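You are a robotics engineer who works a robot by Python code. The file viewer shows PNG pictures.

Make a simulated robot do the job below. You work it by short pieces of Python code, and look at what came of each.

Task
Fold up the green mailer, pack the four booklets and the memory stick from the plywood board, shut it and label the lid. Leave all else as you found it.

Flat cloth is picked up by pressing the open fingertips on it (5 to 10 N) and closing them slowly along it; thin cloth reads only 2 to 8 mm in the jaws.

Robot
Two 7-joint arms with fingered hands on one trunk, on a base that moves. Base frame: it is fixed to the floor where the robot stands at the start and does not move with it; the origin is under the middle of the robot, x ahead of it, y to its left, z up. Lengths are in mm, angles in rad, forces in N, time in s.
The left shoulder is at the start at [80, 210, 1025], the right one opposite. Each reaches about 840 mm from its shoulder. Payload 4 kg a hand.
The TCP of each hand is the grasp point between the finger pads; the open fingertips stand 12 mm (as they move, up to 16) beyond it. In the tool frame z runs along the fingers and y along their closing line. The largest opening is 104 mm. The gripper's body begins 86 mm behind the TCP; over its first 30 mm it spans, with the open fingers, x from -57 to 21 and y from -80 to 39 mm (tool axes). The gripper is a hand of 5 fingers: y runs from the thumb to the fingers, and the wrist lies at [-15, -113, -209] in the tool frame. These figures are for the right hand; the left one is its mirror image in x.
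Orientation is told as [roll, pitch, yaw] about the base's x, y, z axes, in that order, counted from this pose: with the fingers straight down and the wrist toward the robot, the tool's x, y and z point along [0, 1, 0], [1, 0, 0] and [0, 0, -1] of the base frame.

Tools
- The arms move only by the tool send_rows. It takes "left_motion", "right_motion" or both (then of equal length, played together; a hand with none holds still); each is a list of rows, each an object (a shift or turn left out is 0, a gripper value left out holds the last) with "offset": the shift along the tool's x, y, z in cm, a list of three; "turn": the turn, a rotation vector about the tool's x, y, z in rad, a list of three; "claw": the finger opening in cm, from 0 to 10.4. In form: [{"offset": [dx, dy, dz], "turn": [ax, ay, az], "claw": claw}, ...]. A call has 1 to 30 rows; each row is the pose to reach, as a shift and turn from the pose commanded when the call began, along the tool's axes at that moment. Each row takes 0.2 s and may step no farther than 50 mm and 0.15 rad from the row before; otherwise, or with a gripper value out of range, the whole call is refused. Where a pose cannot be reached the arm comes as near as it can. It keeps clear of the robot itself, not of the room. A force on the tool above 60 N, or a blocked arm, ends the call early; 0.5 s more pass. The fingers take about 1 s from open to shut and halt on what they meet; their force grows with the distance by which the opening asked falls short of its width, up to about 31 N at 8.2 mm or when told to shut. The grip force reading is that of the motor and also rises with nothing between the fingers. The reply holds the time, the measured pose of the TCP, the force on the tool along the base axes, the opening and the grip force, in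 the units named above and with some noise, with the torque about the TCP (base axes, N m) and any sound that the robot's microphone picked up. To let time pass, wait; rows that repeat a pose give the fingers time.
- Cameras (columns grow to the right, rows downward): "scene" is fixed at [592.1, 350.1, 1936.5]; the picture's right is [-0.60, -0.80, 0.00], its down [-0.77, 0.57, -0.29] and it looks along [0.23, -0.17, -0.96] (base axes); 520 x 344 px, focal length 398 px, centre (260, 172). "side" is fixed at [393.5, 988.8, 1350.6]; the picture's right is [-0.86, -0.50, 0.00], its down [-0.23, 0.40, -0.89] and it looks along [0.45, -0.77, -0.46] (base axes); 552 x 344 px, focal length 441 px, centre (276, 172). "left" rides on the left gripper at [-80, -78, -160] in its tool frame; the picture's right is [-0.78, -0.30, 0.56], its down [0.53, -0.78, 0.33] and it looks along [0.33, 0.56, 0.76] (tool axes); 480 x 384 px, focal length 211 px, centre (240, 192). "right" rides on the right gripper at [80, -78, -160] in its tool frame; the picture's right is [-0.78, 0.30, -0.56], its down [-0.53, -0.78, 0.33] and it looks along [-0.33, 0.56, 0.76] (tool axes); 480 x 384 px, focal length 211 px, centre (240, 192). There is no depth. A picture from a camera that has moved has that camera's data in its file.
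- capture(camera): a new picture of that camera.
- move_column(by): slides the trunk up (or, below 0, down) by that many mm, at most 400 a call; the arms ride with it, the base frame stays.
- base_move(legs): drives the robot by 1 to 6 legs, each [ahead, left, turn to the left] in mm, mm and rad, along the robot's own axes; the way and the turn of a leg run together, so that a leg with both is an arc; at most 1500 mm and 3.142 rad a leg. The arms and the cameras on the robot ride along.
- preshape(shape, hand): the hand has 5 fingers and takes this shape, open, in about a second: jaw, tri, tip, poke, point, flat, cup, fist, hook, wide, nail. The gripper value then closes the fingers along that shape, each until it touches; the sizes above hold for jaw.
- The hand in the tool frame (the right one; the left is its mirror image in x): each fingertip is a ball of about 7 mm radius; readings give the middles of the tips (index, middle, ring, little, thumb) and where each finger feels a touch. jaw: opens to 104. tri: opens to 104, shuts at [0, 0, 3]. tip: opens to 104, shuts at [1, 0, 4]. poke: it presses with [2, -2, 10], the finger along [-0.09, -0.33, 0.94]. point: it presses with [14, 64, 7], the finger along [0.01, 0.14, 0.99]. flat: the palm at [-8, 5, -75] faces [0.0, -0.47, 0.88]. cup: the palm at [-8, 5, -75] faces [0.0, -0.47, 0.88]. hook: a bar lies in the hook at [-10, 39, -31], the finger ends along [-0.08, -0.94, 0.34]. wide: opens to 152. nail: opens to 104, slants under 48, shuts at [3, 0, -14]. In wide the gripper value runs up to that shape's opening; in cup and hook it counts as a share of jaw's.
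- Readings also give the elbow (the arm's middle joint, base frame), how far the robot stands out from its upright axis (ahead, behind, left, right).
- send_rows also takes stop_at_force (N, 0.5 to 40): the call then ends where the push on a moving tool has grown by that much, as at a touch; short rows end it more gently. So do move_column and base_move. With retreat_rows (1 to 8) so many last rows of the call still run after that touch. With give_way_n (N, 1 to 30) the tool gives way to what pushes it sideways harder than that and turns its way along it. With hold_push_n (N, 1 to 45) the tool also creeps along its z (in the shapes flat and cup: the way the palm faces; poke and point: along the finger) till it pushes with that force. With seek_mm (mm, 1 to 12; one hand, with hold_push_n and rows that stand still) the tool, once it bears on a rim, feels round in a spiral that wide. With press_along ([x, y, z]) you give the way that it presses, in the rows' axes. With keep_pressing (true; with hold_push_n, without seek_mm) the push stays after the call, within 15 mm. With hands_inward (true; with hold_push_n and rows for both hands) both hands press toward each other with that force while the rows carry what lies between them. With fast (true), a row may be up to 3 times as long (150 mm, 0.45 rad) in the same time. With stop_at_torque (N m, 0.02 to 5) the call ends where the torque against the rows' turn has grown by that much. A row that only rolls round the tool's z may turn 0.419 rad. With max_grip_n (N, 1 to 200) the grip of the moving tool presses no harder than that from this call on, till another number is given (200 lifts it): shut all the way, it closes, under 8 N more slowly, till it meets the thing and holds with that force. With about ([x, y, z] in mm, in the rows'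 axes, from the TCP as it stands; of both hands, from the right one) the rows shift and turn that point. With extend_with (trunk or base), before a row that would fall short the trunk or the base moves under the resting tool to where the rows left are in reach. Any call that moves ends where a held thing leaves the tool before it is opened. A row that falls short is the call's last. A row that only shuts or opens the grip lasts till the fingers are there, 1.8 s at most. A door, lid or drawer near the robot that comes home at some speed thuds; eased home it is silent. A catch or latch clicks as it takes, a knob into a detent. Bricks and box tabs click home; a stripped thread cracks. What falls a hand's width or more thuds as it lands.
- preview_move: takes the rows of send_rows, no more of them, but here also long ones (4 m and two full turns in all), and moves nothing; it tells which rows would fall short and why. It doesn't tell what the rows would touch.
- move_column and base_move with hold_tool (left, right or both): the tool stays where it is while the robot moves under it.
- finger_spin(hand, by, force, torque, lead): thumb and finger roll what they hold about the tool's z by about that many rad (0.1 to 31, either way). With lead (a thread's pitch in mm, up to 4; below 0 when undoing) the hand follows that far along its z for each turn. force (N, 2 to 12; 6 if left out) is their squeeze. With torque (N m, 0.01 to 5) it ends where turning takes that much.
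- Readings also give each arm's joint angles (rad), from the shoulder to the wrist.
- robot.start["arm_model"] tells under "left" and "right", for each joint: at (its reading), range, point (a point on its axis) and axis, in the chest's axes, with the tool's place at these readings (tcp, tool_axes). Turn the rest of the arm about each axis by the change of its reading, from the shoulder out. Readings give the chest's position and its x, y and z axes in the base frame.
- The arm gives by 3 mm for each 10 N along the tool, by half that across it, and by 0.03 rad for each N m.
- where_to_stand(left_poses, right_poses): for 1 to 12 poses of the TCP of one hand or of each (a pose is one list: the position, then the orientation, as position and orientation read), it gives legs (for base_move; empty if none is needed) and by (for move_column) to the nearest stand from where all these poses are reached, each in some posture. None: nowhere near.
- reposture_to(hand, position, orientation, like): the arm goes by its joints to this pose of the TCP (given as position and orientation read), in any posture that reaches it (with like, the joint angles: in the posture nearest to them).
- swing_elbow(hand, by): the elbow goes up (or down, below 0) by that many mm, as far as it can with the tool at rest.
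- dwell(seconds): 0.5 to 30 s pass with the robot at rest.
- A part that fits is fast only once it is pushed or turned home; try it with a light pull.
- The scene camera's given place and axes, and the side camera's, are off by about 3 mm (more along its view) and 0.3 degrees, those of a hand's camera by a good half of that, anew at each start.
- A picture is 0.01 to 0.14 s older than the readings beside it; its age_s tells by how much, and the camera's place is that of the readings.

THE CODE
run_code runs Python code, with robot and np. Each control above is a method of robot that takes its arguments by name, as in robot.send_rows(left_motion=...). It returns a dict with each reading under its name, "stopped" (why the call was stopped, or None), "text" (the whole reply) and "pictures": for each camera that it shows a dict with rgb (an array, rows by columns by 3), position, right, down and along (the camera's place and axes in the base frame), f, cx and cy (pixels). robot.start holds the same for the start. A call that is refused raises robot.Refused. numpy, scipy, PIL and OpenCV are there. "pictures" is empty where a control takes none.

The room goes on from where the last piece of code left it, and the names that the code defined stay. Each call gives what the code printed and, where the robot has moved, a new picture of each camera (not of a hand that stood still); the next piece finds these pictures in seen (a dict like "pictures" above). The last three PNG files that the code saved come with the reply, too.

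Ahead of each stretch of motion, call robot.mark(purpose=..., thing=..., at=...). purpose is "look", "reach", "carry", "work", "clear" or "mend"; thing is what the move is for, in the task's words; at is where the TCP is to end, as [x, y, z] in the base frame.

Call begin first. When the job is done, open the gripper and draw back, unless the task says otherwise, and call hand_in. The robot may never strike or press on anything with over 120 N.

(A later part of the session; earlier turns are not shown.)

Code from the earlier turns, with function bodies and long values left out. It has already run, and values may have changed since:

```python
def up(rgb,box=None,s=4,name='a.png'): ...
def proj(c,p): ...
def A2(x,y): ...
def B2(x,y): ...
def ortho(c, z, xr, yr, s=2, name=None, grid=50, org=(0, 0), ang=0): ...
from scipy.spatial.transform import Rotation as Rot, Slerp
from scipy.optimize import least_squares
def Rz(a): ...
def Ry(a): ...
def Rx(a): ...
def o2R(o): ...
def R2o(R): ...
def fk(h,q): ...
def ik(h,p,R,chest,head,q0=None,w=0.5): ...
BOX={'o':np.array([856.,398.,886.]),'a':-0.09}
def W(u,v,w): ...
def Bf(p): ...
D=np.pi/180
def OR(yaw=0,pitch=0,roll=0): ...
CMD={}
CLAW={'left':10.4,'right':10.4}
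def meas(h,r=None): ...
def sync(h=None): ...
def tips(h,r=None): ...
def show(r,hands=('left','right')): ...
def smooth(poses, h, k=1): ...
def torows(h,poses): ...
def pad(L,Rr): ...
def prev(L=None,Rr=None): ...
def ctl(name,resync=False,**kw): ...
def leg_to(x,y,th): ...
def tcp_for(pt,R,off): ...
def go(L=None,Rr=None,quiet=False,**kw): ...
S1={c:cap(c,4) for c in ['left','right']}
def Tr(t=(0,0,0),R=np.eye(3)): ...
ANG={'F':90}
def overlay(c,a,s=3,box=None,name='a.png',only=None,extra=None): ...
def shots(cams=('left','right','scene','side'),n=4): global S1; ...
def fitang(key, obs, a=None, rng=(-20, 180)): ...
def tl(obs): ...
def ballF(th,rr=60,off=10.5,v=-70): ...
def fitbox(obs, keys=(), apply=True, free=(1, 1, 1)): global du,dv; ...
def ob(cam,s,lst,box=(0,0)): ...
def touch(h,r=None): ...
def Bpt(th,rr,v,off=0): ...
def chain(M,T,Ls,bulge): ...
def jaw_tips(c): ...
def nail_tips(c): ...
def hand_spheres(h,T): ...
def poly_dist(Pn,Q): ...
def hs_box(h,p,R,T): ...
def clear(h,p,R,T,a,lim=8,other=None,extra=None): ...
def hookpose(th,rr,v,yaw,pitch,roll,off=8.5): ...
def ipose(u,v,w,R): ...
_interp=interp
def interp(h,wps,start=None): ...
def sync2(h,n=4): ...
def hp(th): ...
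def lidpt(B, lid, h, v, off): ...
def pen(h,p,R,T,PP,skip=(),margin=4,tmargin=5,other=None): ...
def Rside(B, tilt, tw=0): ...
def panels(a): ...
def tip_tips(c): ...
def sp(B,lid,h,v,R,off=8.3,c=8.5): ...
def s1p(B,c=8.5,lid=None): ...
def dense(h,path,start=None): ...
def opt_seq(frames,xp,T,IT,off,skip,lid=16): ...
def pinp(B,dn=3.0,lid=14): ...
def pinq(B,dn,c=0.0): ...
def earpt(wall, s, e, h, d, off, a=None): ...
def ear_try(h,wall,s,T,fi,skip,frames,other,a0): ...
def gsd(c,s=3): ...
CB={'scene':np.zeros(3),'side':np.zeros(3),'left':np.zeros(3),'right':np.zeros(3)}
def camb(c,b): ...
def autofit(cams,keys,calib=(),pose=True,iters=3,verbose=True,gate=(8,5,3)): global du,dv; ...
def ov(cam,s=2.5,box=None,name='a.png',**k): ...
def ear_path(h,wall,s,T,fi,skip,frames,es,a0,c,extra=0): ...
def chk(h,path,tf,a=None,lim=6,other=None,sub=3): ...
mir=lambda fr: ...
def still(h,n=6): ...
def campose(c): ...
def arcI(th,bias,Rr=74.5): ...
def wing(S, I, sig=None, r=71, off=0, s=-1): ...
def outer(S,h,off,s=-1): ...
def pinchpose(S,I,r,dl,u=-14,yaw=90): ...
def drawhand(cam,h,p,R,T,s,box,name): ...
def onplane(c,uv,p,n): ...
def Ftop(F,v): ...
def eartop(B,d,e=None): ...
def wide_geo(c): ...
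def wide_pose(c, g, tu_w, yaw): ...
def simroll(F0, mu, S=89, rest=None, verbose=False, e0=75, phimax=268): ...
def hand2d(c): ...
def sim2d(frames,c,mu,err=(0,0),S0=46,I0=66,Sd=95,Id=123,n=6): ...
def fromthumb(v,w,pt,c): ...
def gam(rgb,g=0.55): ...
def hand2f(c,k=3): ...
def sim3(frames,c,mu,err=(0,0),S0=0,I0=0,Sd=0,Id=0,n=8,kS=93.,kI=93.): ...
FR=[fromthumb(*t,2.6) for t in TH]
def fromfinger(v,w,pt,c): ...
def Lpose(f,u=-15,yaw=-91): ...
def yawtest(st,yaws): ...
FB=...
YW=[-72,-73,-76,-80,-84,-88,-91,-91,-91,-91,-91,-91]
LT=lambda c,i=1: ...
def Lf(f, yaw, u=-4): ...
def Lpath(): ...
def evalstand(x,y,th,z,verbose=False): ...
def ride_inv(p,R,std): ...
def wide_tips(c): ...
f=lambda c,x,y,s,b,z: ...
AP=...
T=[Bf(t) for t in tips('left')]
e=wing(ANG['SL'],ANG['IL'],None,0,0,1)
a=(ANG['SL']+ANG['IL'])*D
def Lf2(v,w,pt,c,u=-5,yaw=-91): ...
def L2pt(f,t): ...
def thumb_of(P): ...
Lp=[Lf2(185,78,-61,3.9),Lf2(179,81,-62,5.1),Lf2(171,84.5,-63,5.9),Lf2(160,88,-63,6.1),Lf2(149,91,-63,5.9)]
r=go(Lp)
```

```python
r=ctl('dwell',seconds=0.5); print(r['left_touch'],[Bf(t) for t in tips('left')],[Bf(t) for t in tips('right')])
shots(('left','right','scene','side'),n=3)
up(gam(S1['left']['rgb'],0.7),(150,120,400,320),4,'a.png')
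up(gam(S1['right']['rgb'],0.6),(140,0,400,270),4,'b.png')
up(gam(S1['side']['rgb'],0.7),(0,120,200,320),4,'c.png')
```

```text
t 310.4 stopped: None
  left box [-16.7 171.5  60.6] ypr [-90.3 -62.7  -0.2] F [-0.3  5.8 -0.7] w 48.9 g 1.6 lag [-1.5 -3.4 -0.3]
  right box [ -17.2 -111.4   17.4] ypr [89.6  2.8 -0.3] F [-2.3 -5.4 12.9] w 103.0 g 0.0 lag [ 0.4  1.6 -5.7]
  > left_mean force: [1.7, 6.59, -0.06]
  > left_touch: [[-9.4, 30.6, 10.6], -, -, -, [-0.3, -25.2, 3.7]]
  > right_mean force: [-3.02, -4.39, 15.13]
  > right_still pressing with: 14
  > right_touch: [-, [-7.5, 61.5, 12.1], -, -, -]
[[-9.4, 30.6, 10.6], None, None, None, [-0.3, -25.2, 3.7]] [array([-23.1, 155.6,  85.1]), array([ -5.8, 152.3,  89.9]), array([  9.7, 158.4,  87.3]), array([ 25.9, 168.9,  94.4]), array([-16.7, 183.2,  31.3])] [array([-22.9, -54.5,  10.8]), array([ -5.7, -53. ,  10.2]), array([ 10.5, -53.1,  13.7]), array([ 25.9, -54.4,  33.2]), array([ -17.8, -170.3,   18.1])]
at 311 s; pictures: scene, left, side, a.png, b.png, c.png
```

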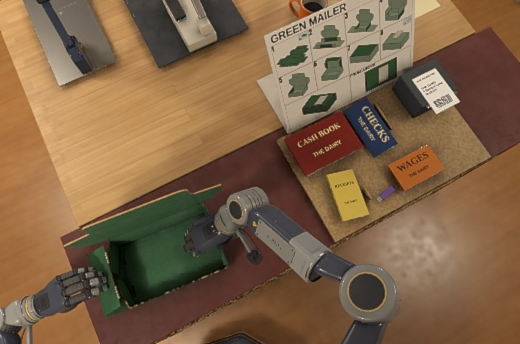

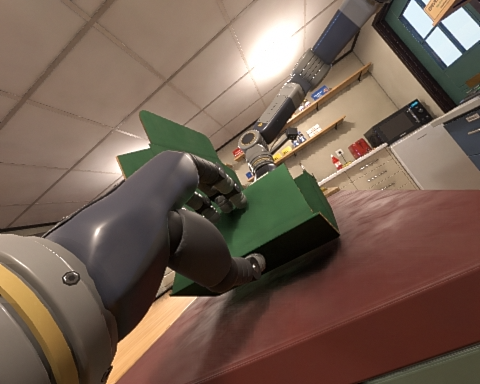

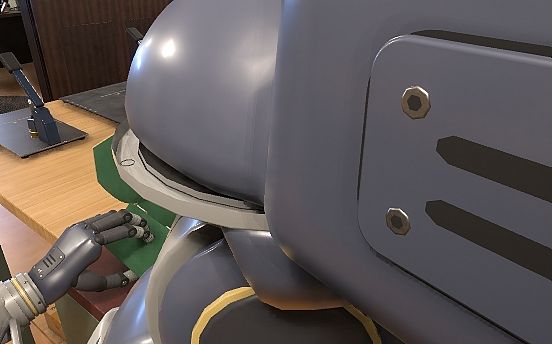

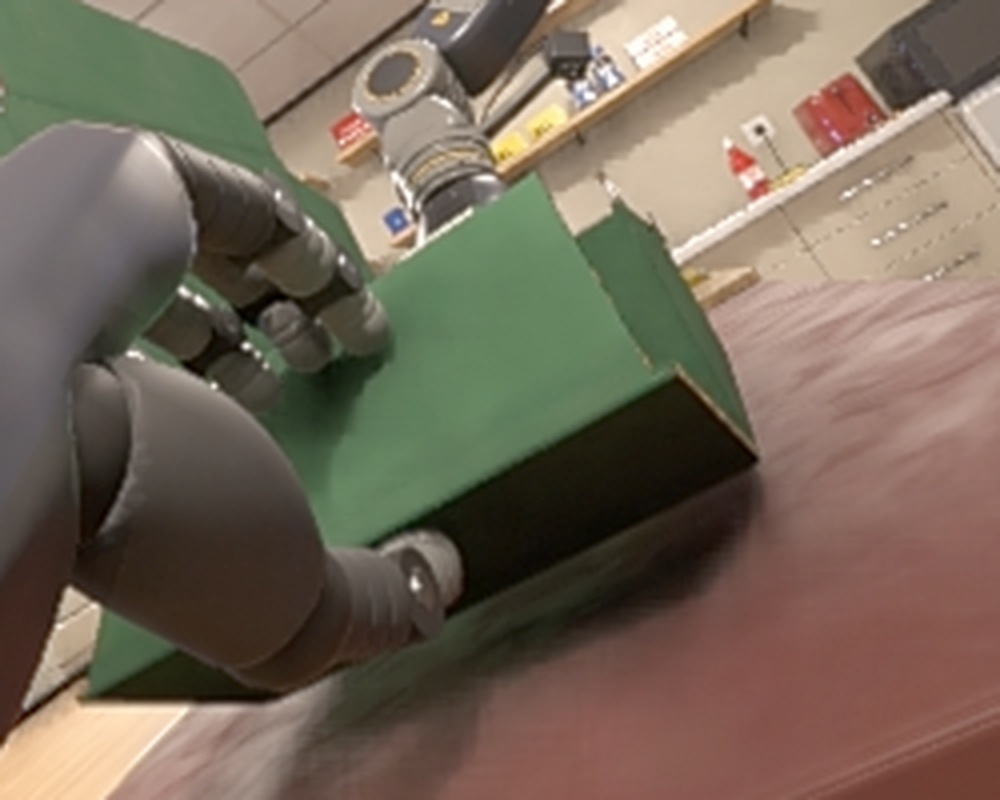

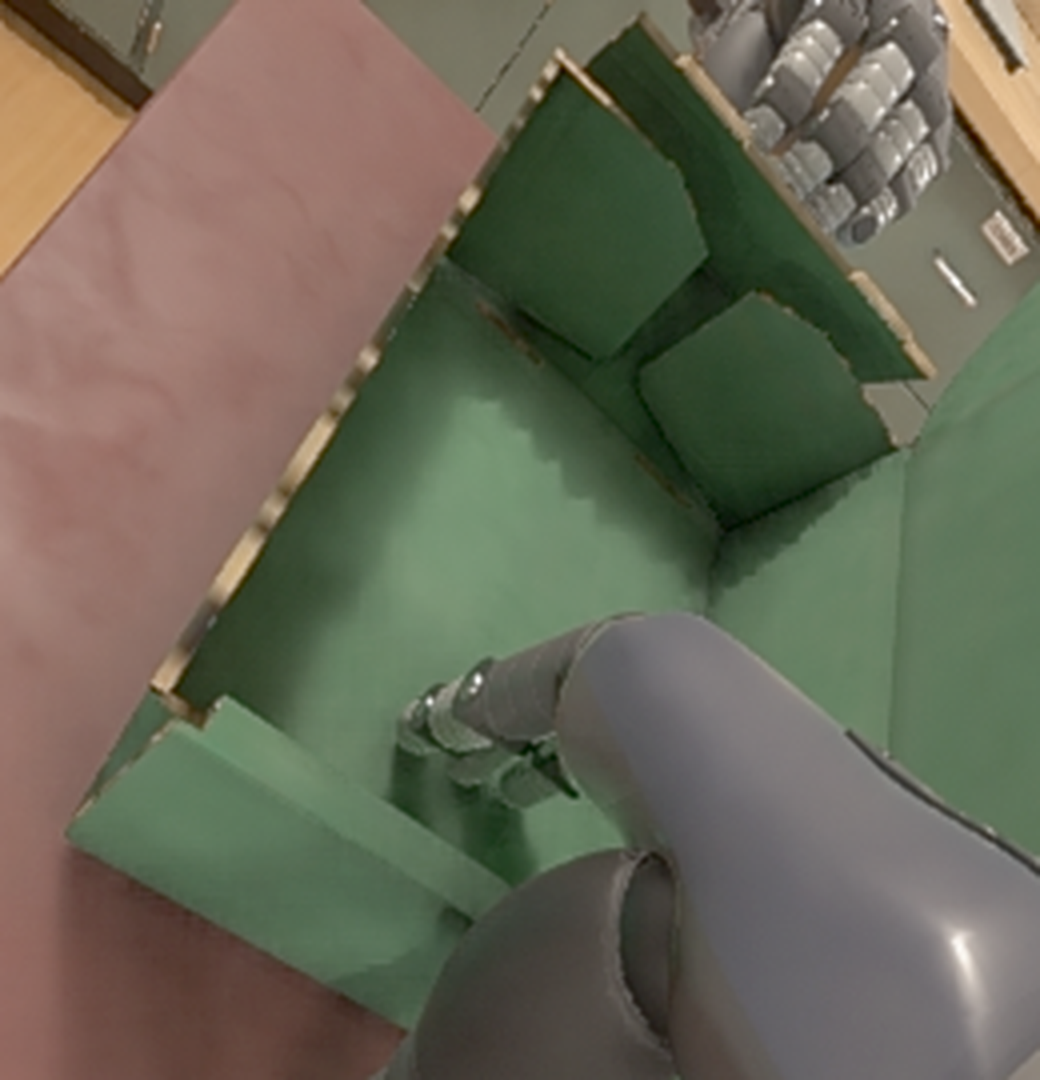

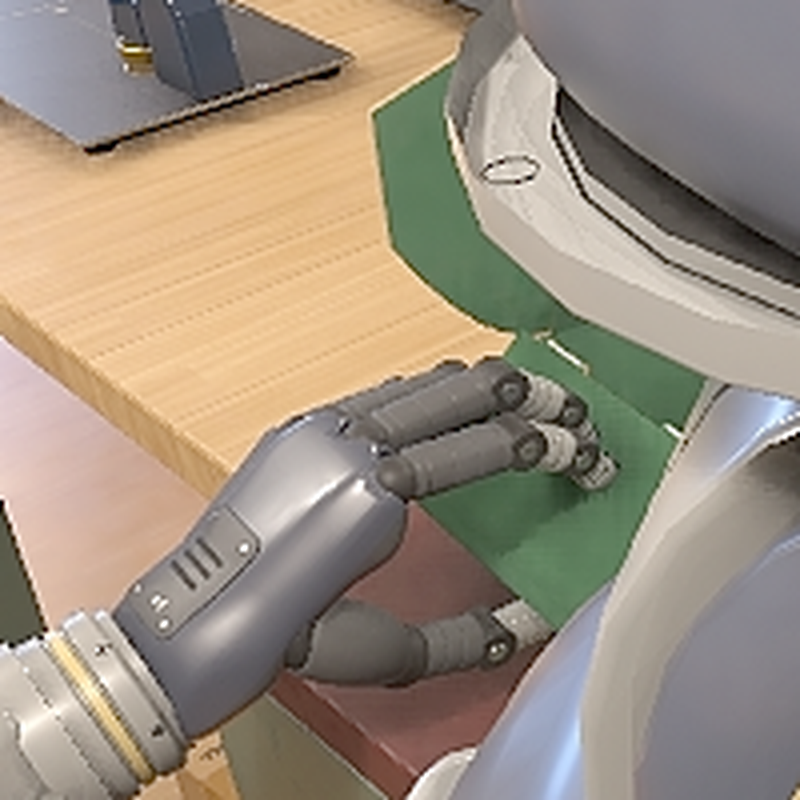

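```python
cl,cr=S1['left'],S1['right']; cs=camb(S1['scene'],CB['scene'])
P_=panels(ANG)
for k in ['eFL','eBL','SL','IL','F','B']: print(k,P_[k].round(0).tolist())
```

```text
eFL [[-79.0, 120.0, 5.0], [-6.0, 136.0, 11.0], [-10.0, 136.0, 61.0], [-36.0, 130.0, 73.0], [-85.0, 120.0, 72.0]]
eBL [[79.0, 120.0, 5.0], [9.0, 143.0, 13.0], [14.0, 143.0, 63.0], [39.0, 135.0, 74.0], [87.0, 120.0, 72.0]]
SL [[-80.0, 123.0, 1.0], [-80.0, 175.0, 54.0], [80.0, 175.0, 54.0], [80.0, 123.0, 1.0]]
IL [[-76.0, 175.0, 60.0], [-73.0, 115.0, 98.0], [-54.0, 115.0, 98.0], [-53.0, 111.0, 101.0], [-29.0, 111.0, 101.0], [-28.0, 115.0, 98.0], [28.0, 115.0, 98.0], [29.0, 111.0, 101.0], [53.0, 111.0, 101.0], [54.0, 115.0, 98.0], [73.0, 115.0, 98.0], [76.0, 175.0, 60.0]]
F [[-79.0, -120.0, 1.0], [-85.0, -120.0, 74.0], [-85.0, -10.0, 74.0], [-84.0, 0.0, 64.0], [-85.0, 10.0, 74.0], [-85.0, 120.0, 74.0], [-79.0, 120.0, 1.0]]
B [[79.0, -120.0, 1.0], [87.0, -120.0, 74.0], [87.0, 120.0, 74.0], [79.0, 120.0, 1.0]]
at 311 s; pictures: none, as the robot has not moved
```

```python
obsL=[(757,459,('SL',0)),(678,365,('SL',1)),(84,697,('SL',2)),(540,175,('IL',1)),(620,200,('F',5))]
obsR=[(560,52,('F',5)),(643,14,('IL',1)),(932,377,('IL',10)),(725,528,('eBL',0)),(640,372,('eBL',1)),(755,295,('eBL',2)),(897,449,('eBL',4)),(602,360,('eFL',1)),(708,255,('eFL',2)),(686,170,('eFL',3)),(447,255,('eFL',0)),(66,833,('base',0)),(157,688,('F',1))]
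def tiltfit(obs,keys,a0):
    def mk(x):
        a=dict(ANG); a.update(a0); a.update({k:a[k]+x[4+i] for i,k in enumerate(keys)}); return a
    def res(x):
        PP=panels(mk(x)); o=[]
        for c,s,b,L_ in obs:
            for px,py,(n,i) in L_:
                q=PP[n][i]; q=Rx(x[3]*D)@(q-[0,-123,0])+[0,-123,0]; q=Rz(x[2]*D)@q+[x[0],x[1],0]
                o.append(proj(c,W(*q))-(np.array(b)+np.array([px,py])/s))
        return np.concatenate(o)
    s=least_squares(res,np.zeros(4+len(keys)),loss='soft_l1'); a=mk(s.x)
    print('du,dv,yaw,tilt',s.x[:4],{k:round(a[k],1) for k in keys}); print(res(s.x).reshape(-1,2).T); return s.x,a
x,a=tiltfit([(cl,4,(150,120),obsL),(cr,4,(140,0),obsR)],['SL','IL','F','B','eFL','eBL'],dict(SL=30,IL=110))
PP=panels(a); print(PP['eBL'][1],PP['eFL'][1],PP['eBL'][3],PP['IL'][[0,1]])
for n in ('eBL','eFL'): q=PP[n][1]; print(n,'contact S',np.degrees(np.arctan2(q[2]-1.2,q[1]-123)))
```

```text
du,dv,yaw,tilt [-4.7 -1.6 -0.5  1. ] {'SL': np.float64(29.5), 'IL': np.float64(111.0), 'F': np.float64(85.4), 'B': np.float64(86.9), 'eFL': np.float64(77.7), 'eBL': np.float64(65.9)}
[[ 2.5  0.3  2.3  0.7  0.   1.9  0.6  1.4  1.8  0.1 -0.3  1.1  1.3  0.2 -0.3 -1.7  0.1  0.4]
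 [ 0.2  0.7 -1.3  1.2  1.  -1.2  0.1 -0.1  2.3  0.5 -1.8 -0.   0.2 -0.4  0.3 -1.1  1.2 -0.8]]
[ 10.8 150.6   8.9] [ -6.3 135.9  11. ] [ 37.1 140.4  71.6] [[-76.  188.   44.1]
 [-73.  133.2  89.3]]
eBL contact S 15.559883985173395
eFL contact S 37.30802655048997
at 311 s; pictures: none, as the robot has not moved
```

```python
BOX['o']=W(-3.5,-0.5,0); BOX['a']-=0.004
Lp=[Lf2(158,91,-63,6.3),Lf2(174,92,-63,6.4),Lf2(196,96,-62,6.2),Lf2(218,105,-57,5.6,yaw=-88),Lf2(230,118,-50,5.0,yaw=-84),Lf2(230,128,-43,4.5,yaw=-79),Lf2(224,134,-36,4.1,u=-2,yaw=-74)]
for P in Lp: print(Bf(P[0]),thumb_of(P))
a_rel=dict(ANG); a_rel.update(SL=16,IL=60,B=87,eBL=66)
print(chk('left',Lp,jaw_tips,a_rel,6))
robot.mark(purpose='mend',thing='left ears of the green mailer',at=Lp[-1][0].round().tolist())
Lp=dense('left',Lp)
r=go(Lp,max_grip_n=6); print(r['left_touch'],[Bf(t) for t in tips('left')])
shots(('left','right','scene'),n=3)
ANG.update(a_rel)
autofit(['left','right','scene'],['SL','IL','F','B','lid'],(),1,gate=(14,8,4))
ov('scene',5,(50,170,250,344),'a.png')
ov('left',3,(150,60,450,384),'b.png')
ov('right',4,(140,0,400,270),'c.png')
```

```text
[-15.6 179.2  58.5] [-15.4 194.7  22.9]
[-15.6 195.5  59.1] [-15.4 211.1  23.1]
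[-15.6 217.6  64.3] [-15.3 233.4  29.4]
[-16.8 240.   77.8] [-17.4 257.2  46.9]
[-18.4 252.4  96.1] [-20.4 271.1  69.6]
[-20.4 251.8 110.8] [-24.3 271.5  88.5]
[-19.4 244.6 121.1] [-25.2 264.9 102.5]
{'th3/SL': (-8, 0), 'th3/IL': (-7, 0), 'lit3/IL': (-1, 2), 'idx3/IL': (-1, 3), 'mid3/IL': (-1, 3), 'ring3/IL': (1, 3), 'th2/IL': (2, 0)}
t 313.6 stopped: None
  left box [-17.9 243.1 120. ] ypr [-74. -36.   0.] F [0.1 0.1 0. ] w 41.4 g 0.0 lag [-1.5  1.6  1.1]
  > right_still pressing with: 14
  > right_touch: [-, [-7.4, 63.4, 11.3], -, -, -]
  > left joints allow a turn about the tool's z of: [2.094, -3.491]
Traceback (most recent call last):
  File "code147", line 8, in <module>
    r=go(Lp,max_grip_n=6); print(r['left_touch'],[Bf(t) for t in tips('left')])
                                 ~^^^^^^^^^^^^^^
KeyError: 'left_touch'
at 314 s; pictures: scene, left, side
```

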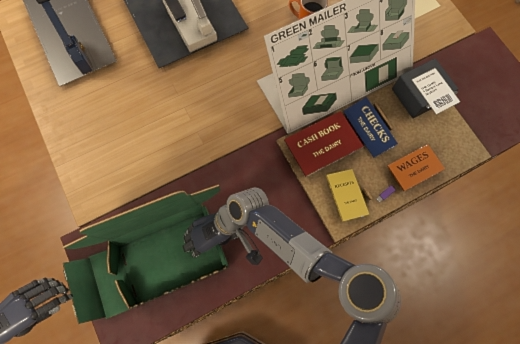

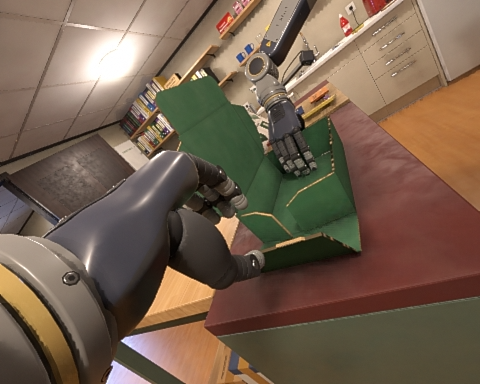

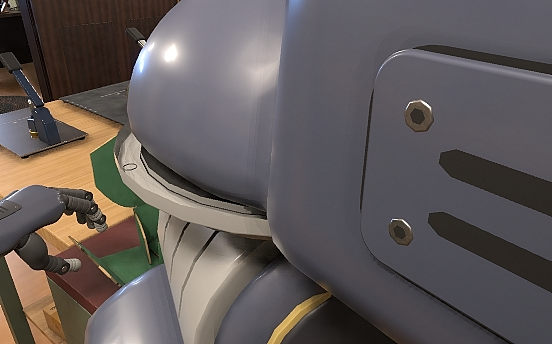

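```python
shots(('left','right','scene'),n=3)
ANG.update(a_rel); ANG.update(SL=10,IL=55)
autofit(['left','right','scene'],['SL','IL','F','B','lid'],(),1,gate=(14,8,4))
ov('scene',5,(50,170,250,344),'a.png')
ov('left',4,(150,70,400,300),'b.png')
ov('right',4,(140,0,400,270),'c.png')
```

```text
[806.4 471.4 881. ] -0.2406 {'SL': 11.0, 'IL': 51.2, 'F': 86.8, 'B': 86.3, 'lid': 9.3} {'left': 207, 'right': 151, 'scene': 239} med 0.66 {}
at 314 s; pictures: a.png, b.png, c.png
```

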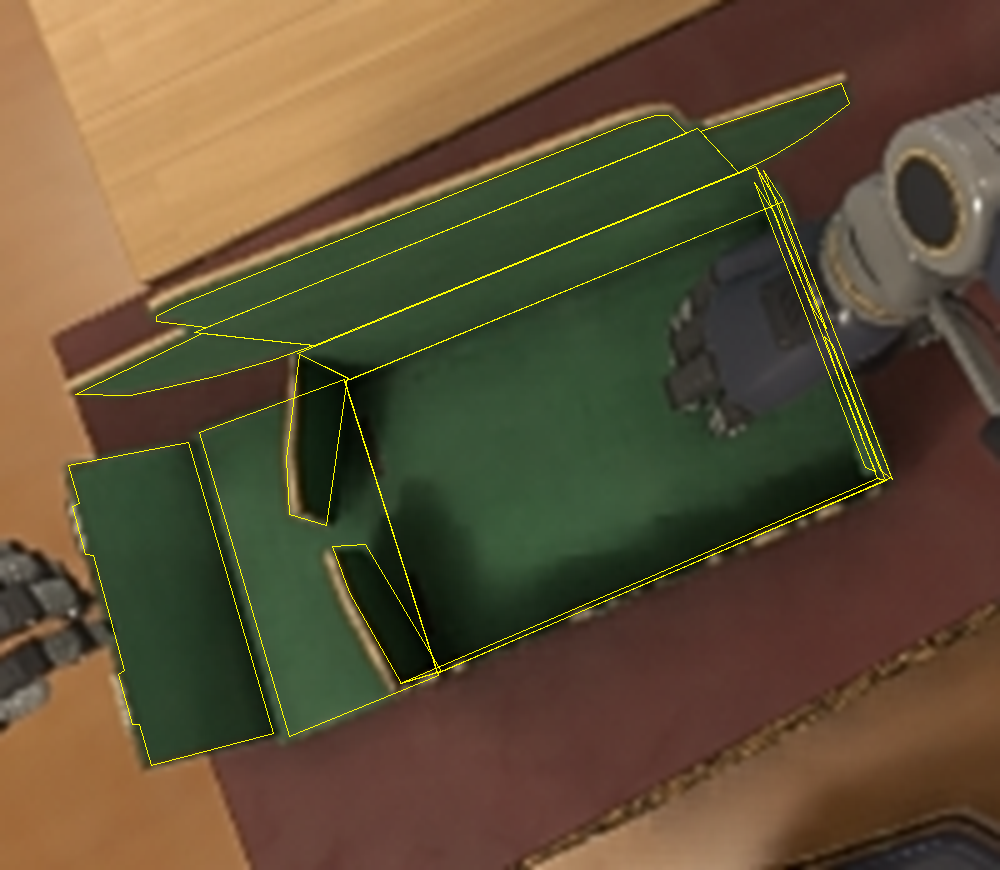

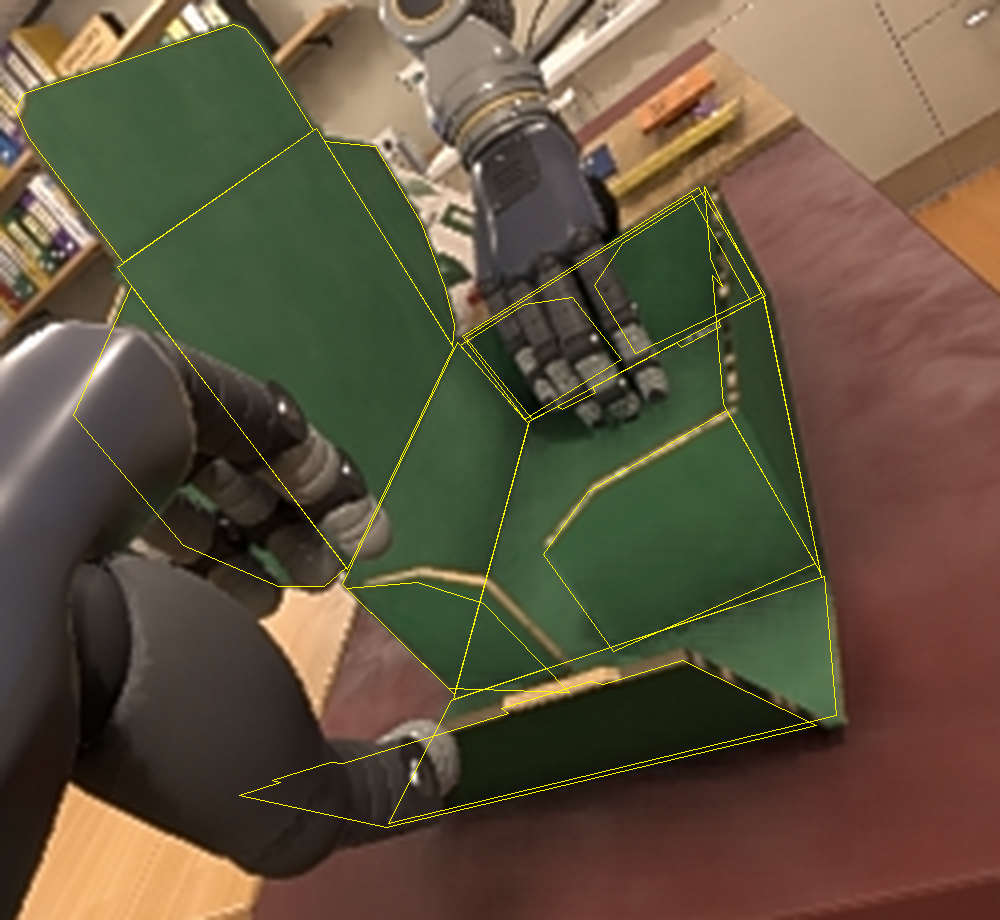

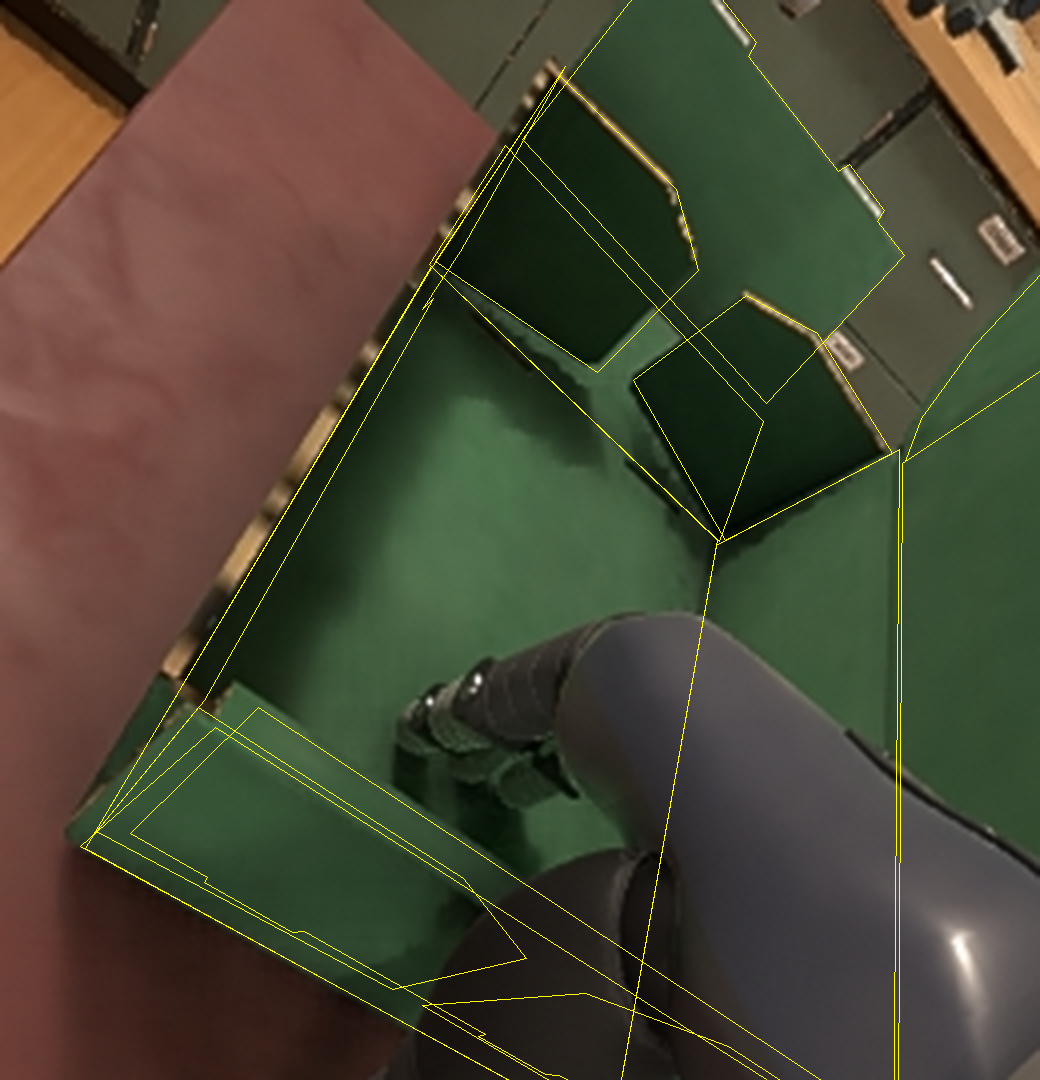

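```python
BOX['o']=W(-1,0,0)
EP=[(-14,218,114,-58,-24,4),(-8,196,92,-42,-13,4),(-2,181,64,-30,-5,4),(0,165,53,-21,-1,4),(0,142,51,-13,0,4),(0,118,51,-7,0,4.4),(0,98,51,-3,0,5.8),(0,84,51,0,0,8.0),(0,76,51,0,0,10.0),(0,74,51,0,0,11.0)]
mk=lambda E:[(W(u,v,w),OR(y,p,0),c) for u,v,w,y,p,c in E]
def earsim(path,a):
    a=dict(a); prevp=(*CMD['left'],CLAW['left'])
    for P in path:
        for q,Rq,cq in _interp('left',[(P[0],P[1],P[2],4)],prevp[:2]):
            pass
        for s in (0.25,0.5,0.75,1):
            q=prevp[0]+(P[0]-prevp[0])*s; Rq=prevp[1]@Rot.from_rotvec(Rot.from_matrix(prevp[1].T@P[1]).as_rotvec()*s).as_matrix(); cq=prevp[2]+(P[2]-prevp[2])*s
            names,Pb,rr=hs_box('left',q,Rq,wide_tips(cq)); who={}
            for k in ('eFL','eBL'):
                while a[k]<180:
                    d=poly_dist(Pb,panels(a)[k])-rr-1.2
                    if d.min()>=0: break
                    a[k]+=1; who[k]=names[d.argmin()]
        cl_={k:v for k,v in clear('left',q,Rq,wide_tips(cq),a,8,('right',*meas('right'),jaw_tips(10.4))).items() if '/e' not in k}
        print(Bf(P[0]),P[2],a['eFL'],a['eBL'],who,cl_); prevp=P
earsim(mk(EP),ANG)
r=prev(dense('left',mk(EP)))
```

```text
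[-14. 218. 114.] 4 78 66 {} {'th3/IL': 6}
[ -8. 196.  92.] 4 78 66 {} {}
[ -2. 181.  64.] 4 78 66 {} {}
[ -0. 165.  53.] 4 78 74 {'eBL': np.str_('idx2')} {}
[  0. 142.  51.] 4 78 94 {'eBL': np.str_('idx2')} {}
[  0. 118.  51.] 4.4 110 120 {'eFL': np.str_('th2'), 'eBL': np.str_('idx2')} {}
[-0. 98. 51.] 5.8 141 141 {'eFL': np.str_('th2'), 'eBL': np.str_('idx2')} {}
[ 0. 84. 51.] 8.0 160 156 {'eFL': np.str_('th2'), 'eBL': np.str_('idx2')} {}
[-0. 76. 51.] 10.0 168 164 {'eFL': np.str_('th2'), 'eBL': np.str_('idx2')} {}
[-0. 74. 51.] 11.0 173 170 {'eFL': np.str_('th2'), 'eBL': np.str_('idx2')} {'th2/F': 7}
every row is in reach
left fingertips at the last pose, as now bent (base frame): [[849.0, 530.0, 928.0], [853.0, 546.0, 928.0], [857.0, 562.0, 932.0], [863.0, 577.0, 944.0], [796.0, 549.0, 928.0]]
at 314 s; pictures: scene, side
```

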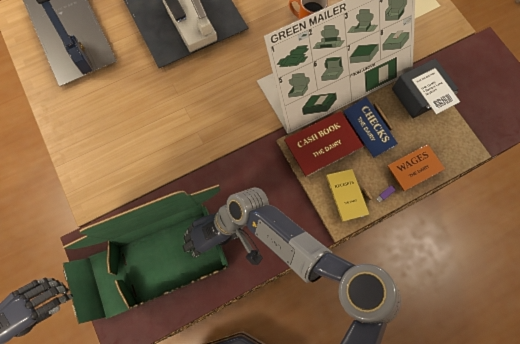

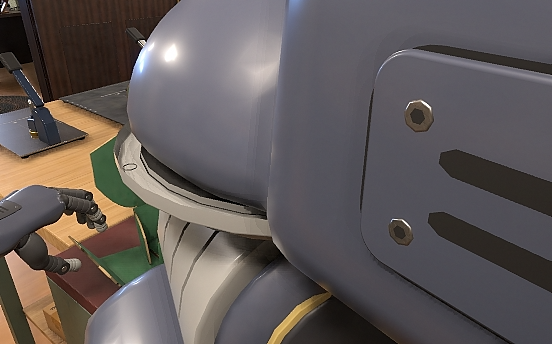

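```python
EP=[(-14,220,118,-58,-24,4),(-8,196,94,-42,-13,4),(-2,182,65,-30,-5,4),(0,165,53,-21,-1,4),(0,142,51,-13,0,4),(0,118,51,-7,0,4.4),(1,98,51,-3,0,5.8),(2,84,51,0,0,8.0),(2,76,51,0,0,9.8),(2,74,51,0,0,10.7)]
Lp=dense('left',mk(EP))
robot.mark(purpose='work',thing='left ears of the green mailer',at=Lp[-1][0].round().tolist())
r=go(Lp); print(r.get('left_touch'),[Bf(t) for t in tips('left')])
shots(('left','right','scene'),n=2)
ANG.update(eFL=168,eBL=168)
ov('left',3,(150,60,450,384),'b.png')
ov('right',4,(140,0,400,270),'c.png')
```

```text
t 317.3 stopped: None
  left box [ 0.1 73.5 49.4] ypr [-0.1  0.2  0.1] F [ 0.   0.4 -1.9] w 108.8 g 0.1 lag [1.9 0.5 1.6]
  > left_touch: [[-9.6, 70.8, 5.5], -, -, -, [-4.6, -76.6, 2.6]]
  > right_still pressing with: 14
  > right_touch: [-, [-8.0, 61.9, 11.3], -, -, -]
  > left joints allow a turn about the tool's z of: [3.491, -0.698]
[[-9.6, 70.8, 5.5], None, None, None, [-4.6, -76.6, 2.6]] [array([63.9, 67.2, 49.2]), array([60.4, 84.8, 45.7]), array([ 61.8, 100.9,  49.6]), array([ 55.4, 115.8,  67.4]), array([-68.9,  72.4,  51.7])]
at 317 s; pictures: scene, left, side, b.png, c.png
```

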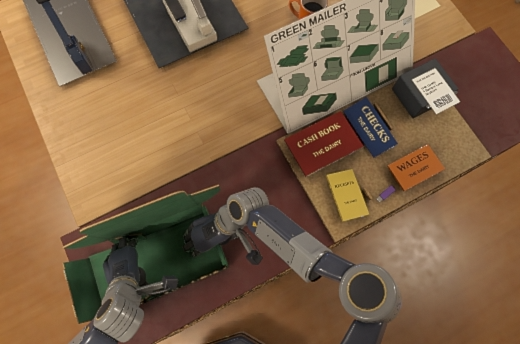

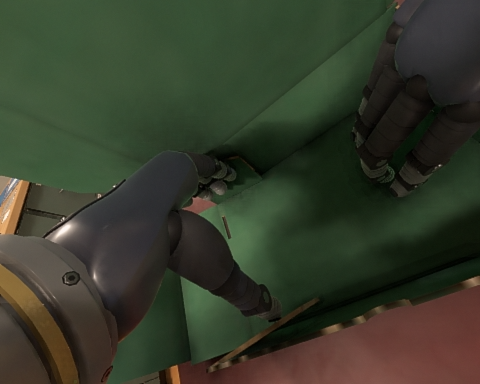

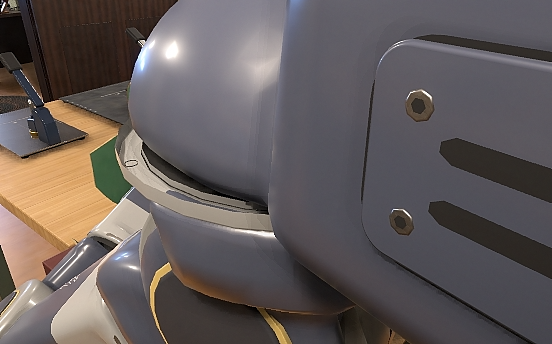

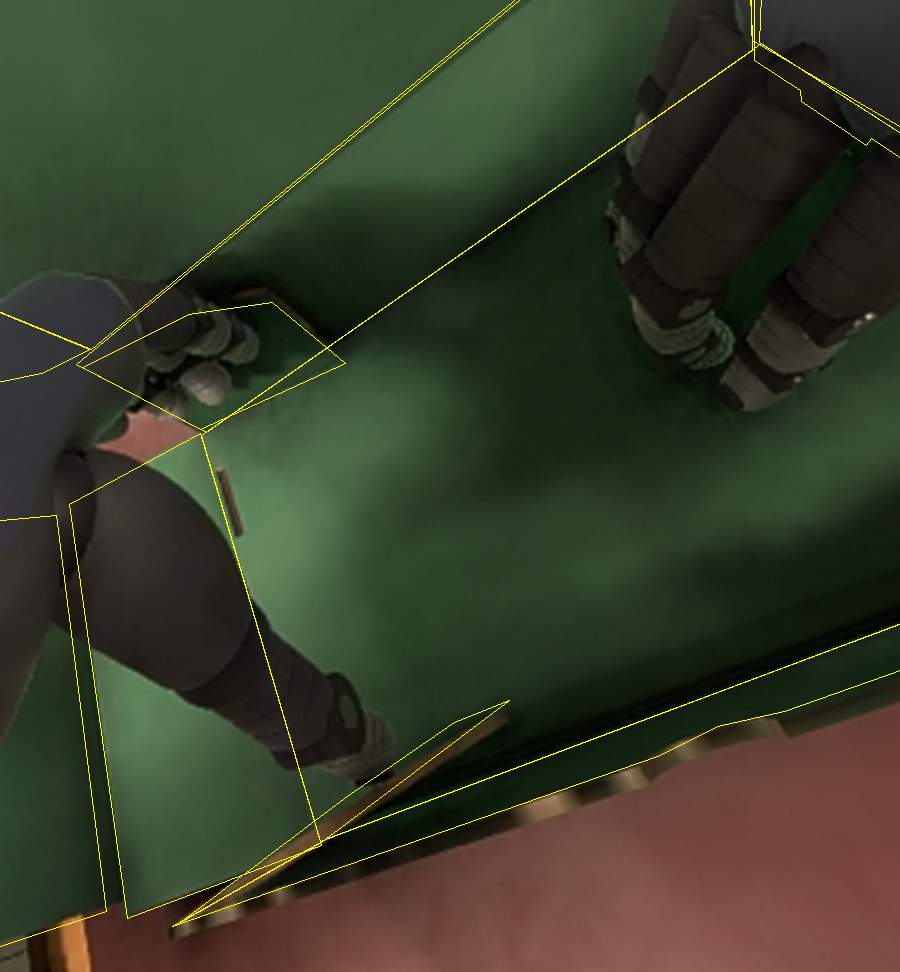

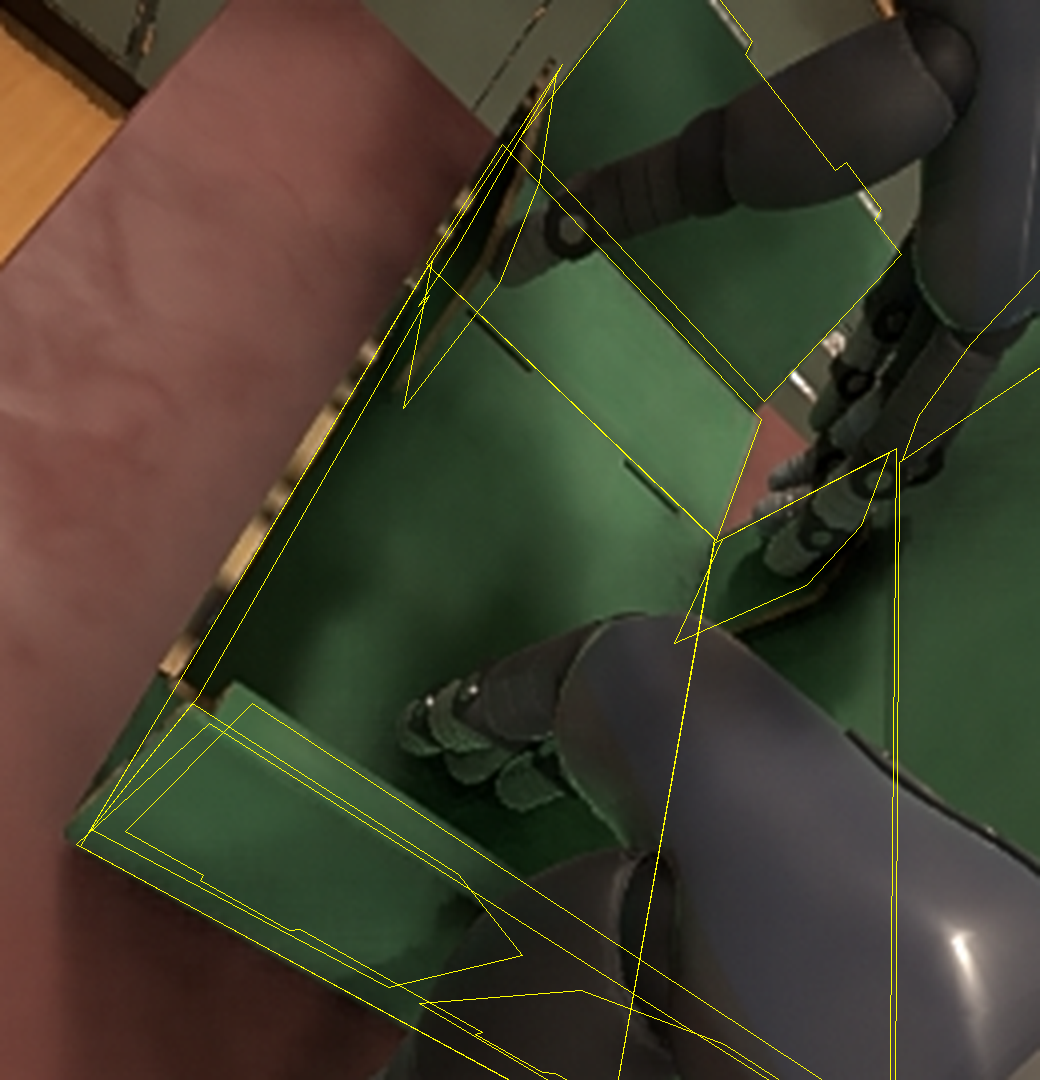

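```python
FB2=[(-262,46,-44),(-246,44,-44),(-230,44,-45),(-216,46,-47),(-204,54,-51),(-193,64,-55),(-181,74,-57),(-167,82,-57),(-152,87,-55),(-137,89,-52)]
FL2=[fromfinger(*t,2.6) for t in FB2]+FR[4:10]
for mu,err,kS in ((0.5,(0,0),170),(1.0,(0,0),170),(1.3,(0,2),260),(1.0,(0,-3),170)):
    print('mu',mu,err,' t S I sum Nth s_th Nf r_f zf gap floor')
    print(np.c_[np.array(FL2),sim3(FL2,2.6,mu,err,S0=11,I0=51,Sd=26,Id=105,n=6,kS=kS,kI=170)])
```

```text
mu 0.5 (0, 0)  t S I sum Nth s_th Nf r_f zf gap floor
[[-279.2   35.   -44.     0.    11.    51.    62.     0.    -1.     0.   -99.     4.    99.    99. ]
 [-263.2   33.   -44.     1.    10.9   51.1   62.     0.    -1.     0.   -99.     4.    99.    37.3]
 [-247.    32.7  -45.     2.    10.9   51.3   62.2    0.    -1.     0.    73.   -30.4   99.    37.3]
 [-232.6   34.1  -47.     3.    14.9   58.2   73.2    0.    -1.     0.4   42.6  -10.1   99.     9.7]
 [-219.7   41.   -51.     4.    20.4   67.9   88.3    0.    -1.     1.2   21.9    4.    99.    15.5]
 [-207.7   49.9  -55.     5.    29.3   72.6  101.9    0.    -1.     1.6   19.6    4.    99.    22.1]
 [-195.2   59.4  -57.     6.    39.6   73.8  113.3    0.    -1.     1.3   17.9    4.    99.    30.4]
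 [-181.2   67.4  -57.     7.    50.    75.   125.     0.    -1.     1.6   16.5    4.    46.9   38.4]
 [-166.7   72.9  -55.     8.    60.1   77.6  137.7    0.    -1.     2.2   15.3    4.    23.3   45.1]
 [-152.5   75.7  -52.     9.    69.6   81.7  151.3    0.    -1.     2.8   14.1    4.    11.6   49.6]
 [-138.2   78.2  -48.    10.    79.8   81.4  161.2    0.    -1.     2.    13.6    4.     7.    53.6]
 [-128.3   78.6  -45.    11.    86.5   80.8  167.3    0.    -1.     2.    13.9    4.    99.    54.6]
 [-119.9   77.9  -38.    12.    91.    85.4  176.5    0.    -1.     2.8   15.6    4.    99.    55.6]
 [-115.5   76.1  -28.    13.    91.    98.5  189.5    0.    -1.     3.2   19.6    4.    99.    56.6]
 [-113.4   72.3  -16.    14.    89.1  114.5  203.6    0.1   62.9    3.2   24.9    4.    99.    56.6]
 [-112.1   65.5   -5.    15.    88.6  131.   219.6    1.2   60.     3.2   29.6    4.    99.    53.6]]
mu 1.0 (0, 0)  t S I sum Nth s_th Nf r_f zf gap floor
[[-279.2   35.   -44.     0.    11.    51.    62.     0.    -1.     0.   -99.     4.    99.    99. ]
 [-263.2   33.   -44.     1.    10.9   51.1   62.     0.    -1.     0.   -99.     4.    99.    37.3]
 [-247.    32.7  -45.     2.    10.9   51.3   62.2    0.    -1.     0.1   73.   -30.4   99.    37.3]
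 [-232.6   34.1  -47.     3.    11.9   63.6   75.6    0.    -1.     0.5   45.6  -10.1   99.     9.7]
 [-219.7   41.   -51.     4.    17.3   73.9   91.2    0.    -1.     1.4   25.3    4.    99.    15.5]
 [-207.7   49.9  -55.     5.    26.2   78.2  104.5    0.    -1.     1.7   23.1    4.    99.    22.1]
 [-195.2   59.4  -57.     6.    36.5   79.4  115.8    0.    -1.     1.5   21.5    4.    99.    30.4]
 [-181.2   67.4  -57.     7.    47.    80.6  127.5    0.    -1.     1.7   20.1    4.    43.3   38.4]
 [-166.7   72.9  -55.     8.    57.1   83.   140.     0.    -1.     2.2   18.8    4.    22.2   45.1]
 [-152.5   75.7  -52.     9.    66.7   86.5  153.2    0.    -1.     2.7   17.7    4.    11.5   49.6]
 [-138.2   78.2  -48.    10.    77.    86.   163.     0.    -1.     2.    17.1    4.     7.4   53.6]
 [-128.3   78.6  -45.    11.    84.    85.   169.     0.    -1.     1.9   16.9    4.    99.    54.6]
 [-119.9   77.9  -38.    12.    90.1   87.   177.     0.    -1.     2.8   16.9    4.    99.    55.6]
 [-115.5   76.1  -28.    13.    91.1   98.4  189.5    0.    -1.     3.    19.4    4.    99.    56.6]
 [-113.4   72.3  -16.    14.    91.1  114.3  205.4    0.    -1.     3.3   22.     4.    99.    56.6]
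 [-112.1   65.5   -5.    15.    91.   131.8  222.8    0.    -1.     3.4   26.3    4.    99.    53.6]]
mu 1.3 (0, 2)  t S I sum Nth s_th Nf r_f zf gap floor
[[-279.2   35.   -44.     0.    11.    51.    62.     0.    -1.     0.   -99.     4.    99.    99. ]
 [-263.2   33.   -44.     1.    11.1   51.1   62.1    0.    -1.     0.   -99.     4.    99.    39.3]
 [-247.    32.7  -45.     2.    11.2   51.6   62.8    0.    -1.     0.1   53.6  -10.1   99.    39.3]
 [-232.6   34.1  -47.     3.    11.4   65.1   76.5    0.    -1.     0.5   48.   -10.1   99.    11.7]
 [-219.7   41.   -51.     4.    16.8   74.8   91.6    0.    -1.     1.3   27.9    4.    99.    17.5]
 [-207.7   49.9  -55.     5.    25.7   78.3  104.     0.    -1.     1.6   25.8    4.    99.    24.1]
 [-195.2   59.4  -57.     6.    35.8   78.9  114.7    0.    -1.     1.2   24.3    4.    99.    32.4]
 [-181.2   67.4  -57.     7.    46.2   79.6  125.7    0.    -1.     1.3   23.     4.    47.6   40.4]
 [-166.7   72.9  -55.     8.    56.    81.4  137.4    0.    -1.     1.7   21.9    4.    25.1   47.1]
 [-152.5   75.7  -52.     9.    65.3   84.5  149.8    0.    -1.     2.1   20.9    4.    13.3   51.6]
 [-138.2   78.2  -48.    10.    75.3   83.9  159.2    0.    -1.     1.5   20.5    4.     8.2   55.6]
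 [-128.3   78.6  -45.    11.    82.    83.4  165.3    0.    -1.     1.5   20.6    4.    99.    56.6]
 [-119.9   77.9  -38.    12.    87.7   85.6  173.3    0.    -1.     2.2   20.7    4.    99.    57.6]
 [-115.5   76.1  -28.    13.    90.5   94.4  184.9    0.    -1.     2.7   20.8    4.    99.    58.6]
 [-113.4   72.3  -16.    14.    91.1  110.2  201.3    0.    -1.     3.1   21.9    4.    99.    58.6]
 [-112.1   65.5   -5.    15.    91.   128.6  219.7    0.    -1.     3.4   25.3    4.    99.    55.6]]
mu 1.0 (0, -3)  t S I sum Nth s_th Nf r_f zf gap floor
[[-279.2   35.   -44.     0.    11.    51.    62.     0.    -1.     0.   -99.     4.    99.    99. ]
 [-263.2   33.   -44.     1.    10.9   51.1   62.     0.    -1.     0.   -99.     4.    99.    34.3]
 [-247.    32.7  -45.     2.    10.9   51.2   62.1    0.    -1.     0.   -99.     4.    99.    34.3]
 [-232.6   34.1  -47.     3.    11.8   62.9   74.7    0.    -1.     0.5   43.   -10.1   99.     6.7]
 [-219.7   41.   -51.     4.    17.1   74.3   91.4    0.    -1.     1.6   22.6    4.    99.    12.5]
 [-207.7   49.9  -55.     5.    26.    80.   106.     0.    -1.     2.1   20.2    4.    99.    19.1]
 [-195.2   59.4  -57.     6.    36.4   82.1  118.5    0.    -1.     2.1   18.5    4.    99.    27.4]
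 [-181.2   67.4  -57.     7.    47.1   84.4  131.4    0.    -1.     2.5   17.     4.    35.9   35.4]
 [-166.7   72.9  -55.     8.    57.4   87.9  145.3    0.    -1.     3.1   15.7    4.    17.4   42.1]
 [-152.5   75.7  -52.     9.    67.4   92.4  159.8    0.    -1.     3.7   14.5    4.     8.7   46.6]
 [-138.2   78.2  -48.    10.    77.9   92.4  170.3    0.    -1.     3.    13.9    4.     6.5   50.6]
 [-128.3   78.6  -45.    11.    85.2   91.3  176.5    0.    -1.     2.9   13.7    4.    99.    51.6]
 [-119.9   77.9  -38.    12.    91.2   94.   185.2    0.    -1.     3.4   14.2    4.    99.    52.6]
 [-115.5   76.1  -28.    13.    91.1  105.3  196.5    0.    -1.     3.4   18.9    4.    99.    53.6]
 [-113.4   72.3  -16.    14.    91.1  120.1  211.2    0.    -1.     3.5   22.5    4.    99.    53.6]
 [-112.1   65.5   -5.    15.    90.1  135.6  225.7    0.    -1.     3.2   28.8    4.    99.    50.6]]
at 317 s; pictures: none, as the robot has not moved
```

```python
EB=[(1,82,51,0,0,8.6),(0,97,52,-3,0,6.2),(0,116,54,-9,0,4.6),(0,138,60,-17,-2,4),(-2,163,78,-26,-6,3.6),(-6,194,102,-36,-12,3.2),(-10,226,116,-48,-18,2.8),(-13,255,112,-60,-25,2.6)]
Lp=mk(EB)+[Lf2(257,92,-32,2.6,yaw=-72),Lf2(254,68,-38,2.6,yaw=-82),Lf2(246,51,-42,2.6,yaw=-89),Lf2(234,45,-44,2.6)]
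a2=dict(ANG); a2.update(eFL=175,eBL=175)
print(chk('left',Lp,wide_tips,a2,8))
Lp=dense('left',Lp); print(len(Lp)); r=prev(Lp)
```

```text
{'ring2/IL': (1, 11), 'ring3/IL': (2, 11), 'mid2/IL': (2, 11), 'lit2/IL': (2, 11), 'mid3/IL': (3, 11), 'lit3/IL': (3, 11), 'idx2/IL': (4, 11), 'idx3/IL': (4, 11), 'ring1/IL': (4, 11), 'mid1/IL': (6, 11), 'idx1/IL': (7, 11)}
18
every row is in reach
left fingertips at the last pose, as now bent (base frame): [[833.0, 676.0, 959.0], [850.0, 672.0, 954.0], [865.0, 669.0, 957.0], [885.0, 681.0, 966.0], [863.0, 768.0, 868.0]]
at 317 s; pictures: scene, side
```

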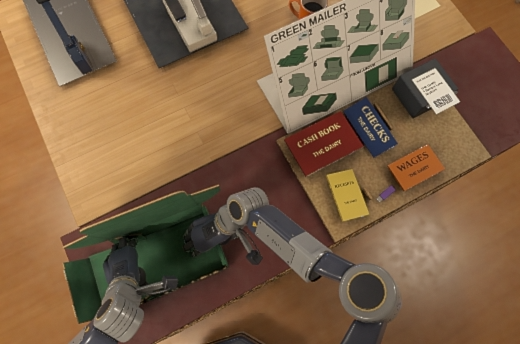

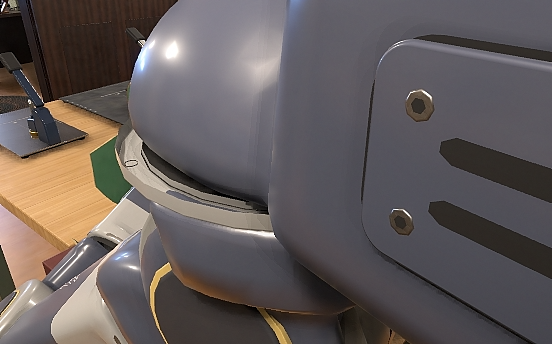

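```python
robot.mark(purpose='reach',thing='left side wall of the green mailer',at=Lp[-1][0].round().tolist())
r=go(Lp); print(r.get('left_touch'),r['left_fingertips'],[Bf(t) for t in tips('left')])
shots(('left','right','scene'),n=3)
ANG.update(eFL=88,eBL=88)
autofit(['left','right','scene'],['SL','IL','F','B','lid'],(),1,gate=(10,6,4))
ov('scene',5,(50,170,250,344),'a.png')
ov('right',4,(140,0,400,270),'c.png')
```

```text
t 321.4 stopped: None
  left box [-15.  251.4  31.8] ypr [-91.1 -44.4  -0.1] F [-0.2  0.7  0.9] w 25.7 g 0.0 lag [-0.7 -0.   2.2]
  > right_still pressing with: 14
  > right_touch: [-, [-7.7, 62.7, 12.8], -, -, -]
  > left joints allow a turn about the tool's z of: [1.222, -4.538]
None [[-6.5, 20.2, 3.7], [11.4, 20.7, 4.1], [26.8, 20.6, -0.8], [42.7, 22.7, -11.4], [0.0, -20.8, 3.2]] [array([-21.9, 234.5,  43.3]), array([ -4. , 233.5,  43.3]), array([ 11.5, 236.7,  46.7]), array([ 27.5, 242.3,  55.8]), array([-14.8, 264. ,  15. ])]
[805.2 471.4 881. ] -0.24 {'SL': 12.8, 'IL': 52.7, 'F': 86.8, 'B': 86.8, 'lid': 8.2} {'left': 224, 'right': 147, 'scene': 265} med 0.78 {}
at 321 s; pictures: scene, left, side, a.png, c.png
```

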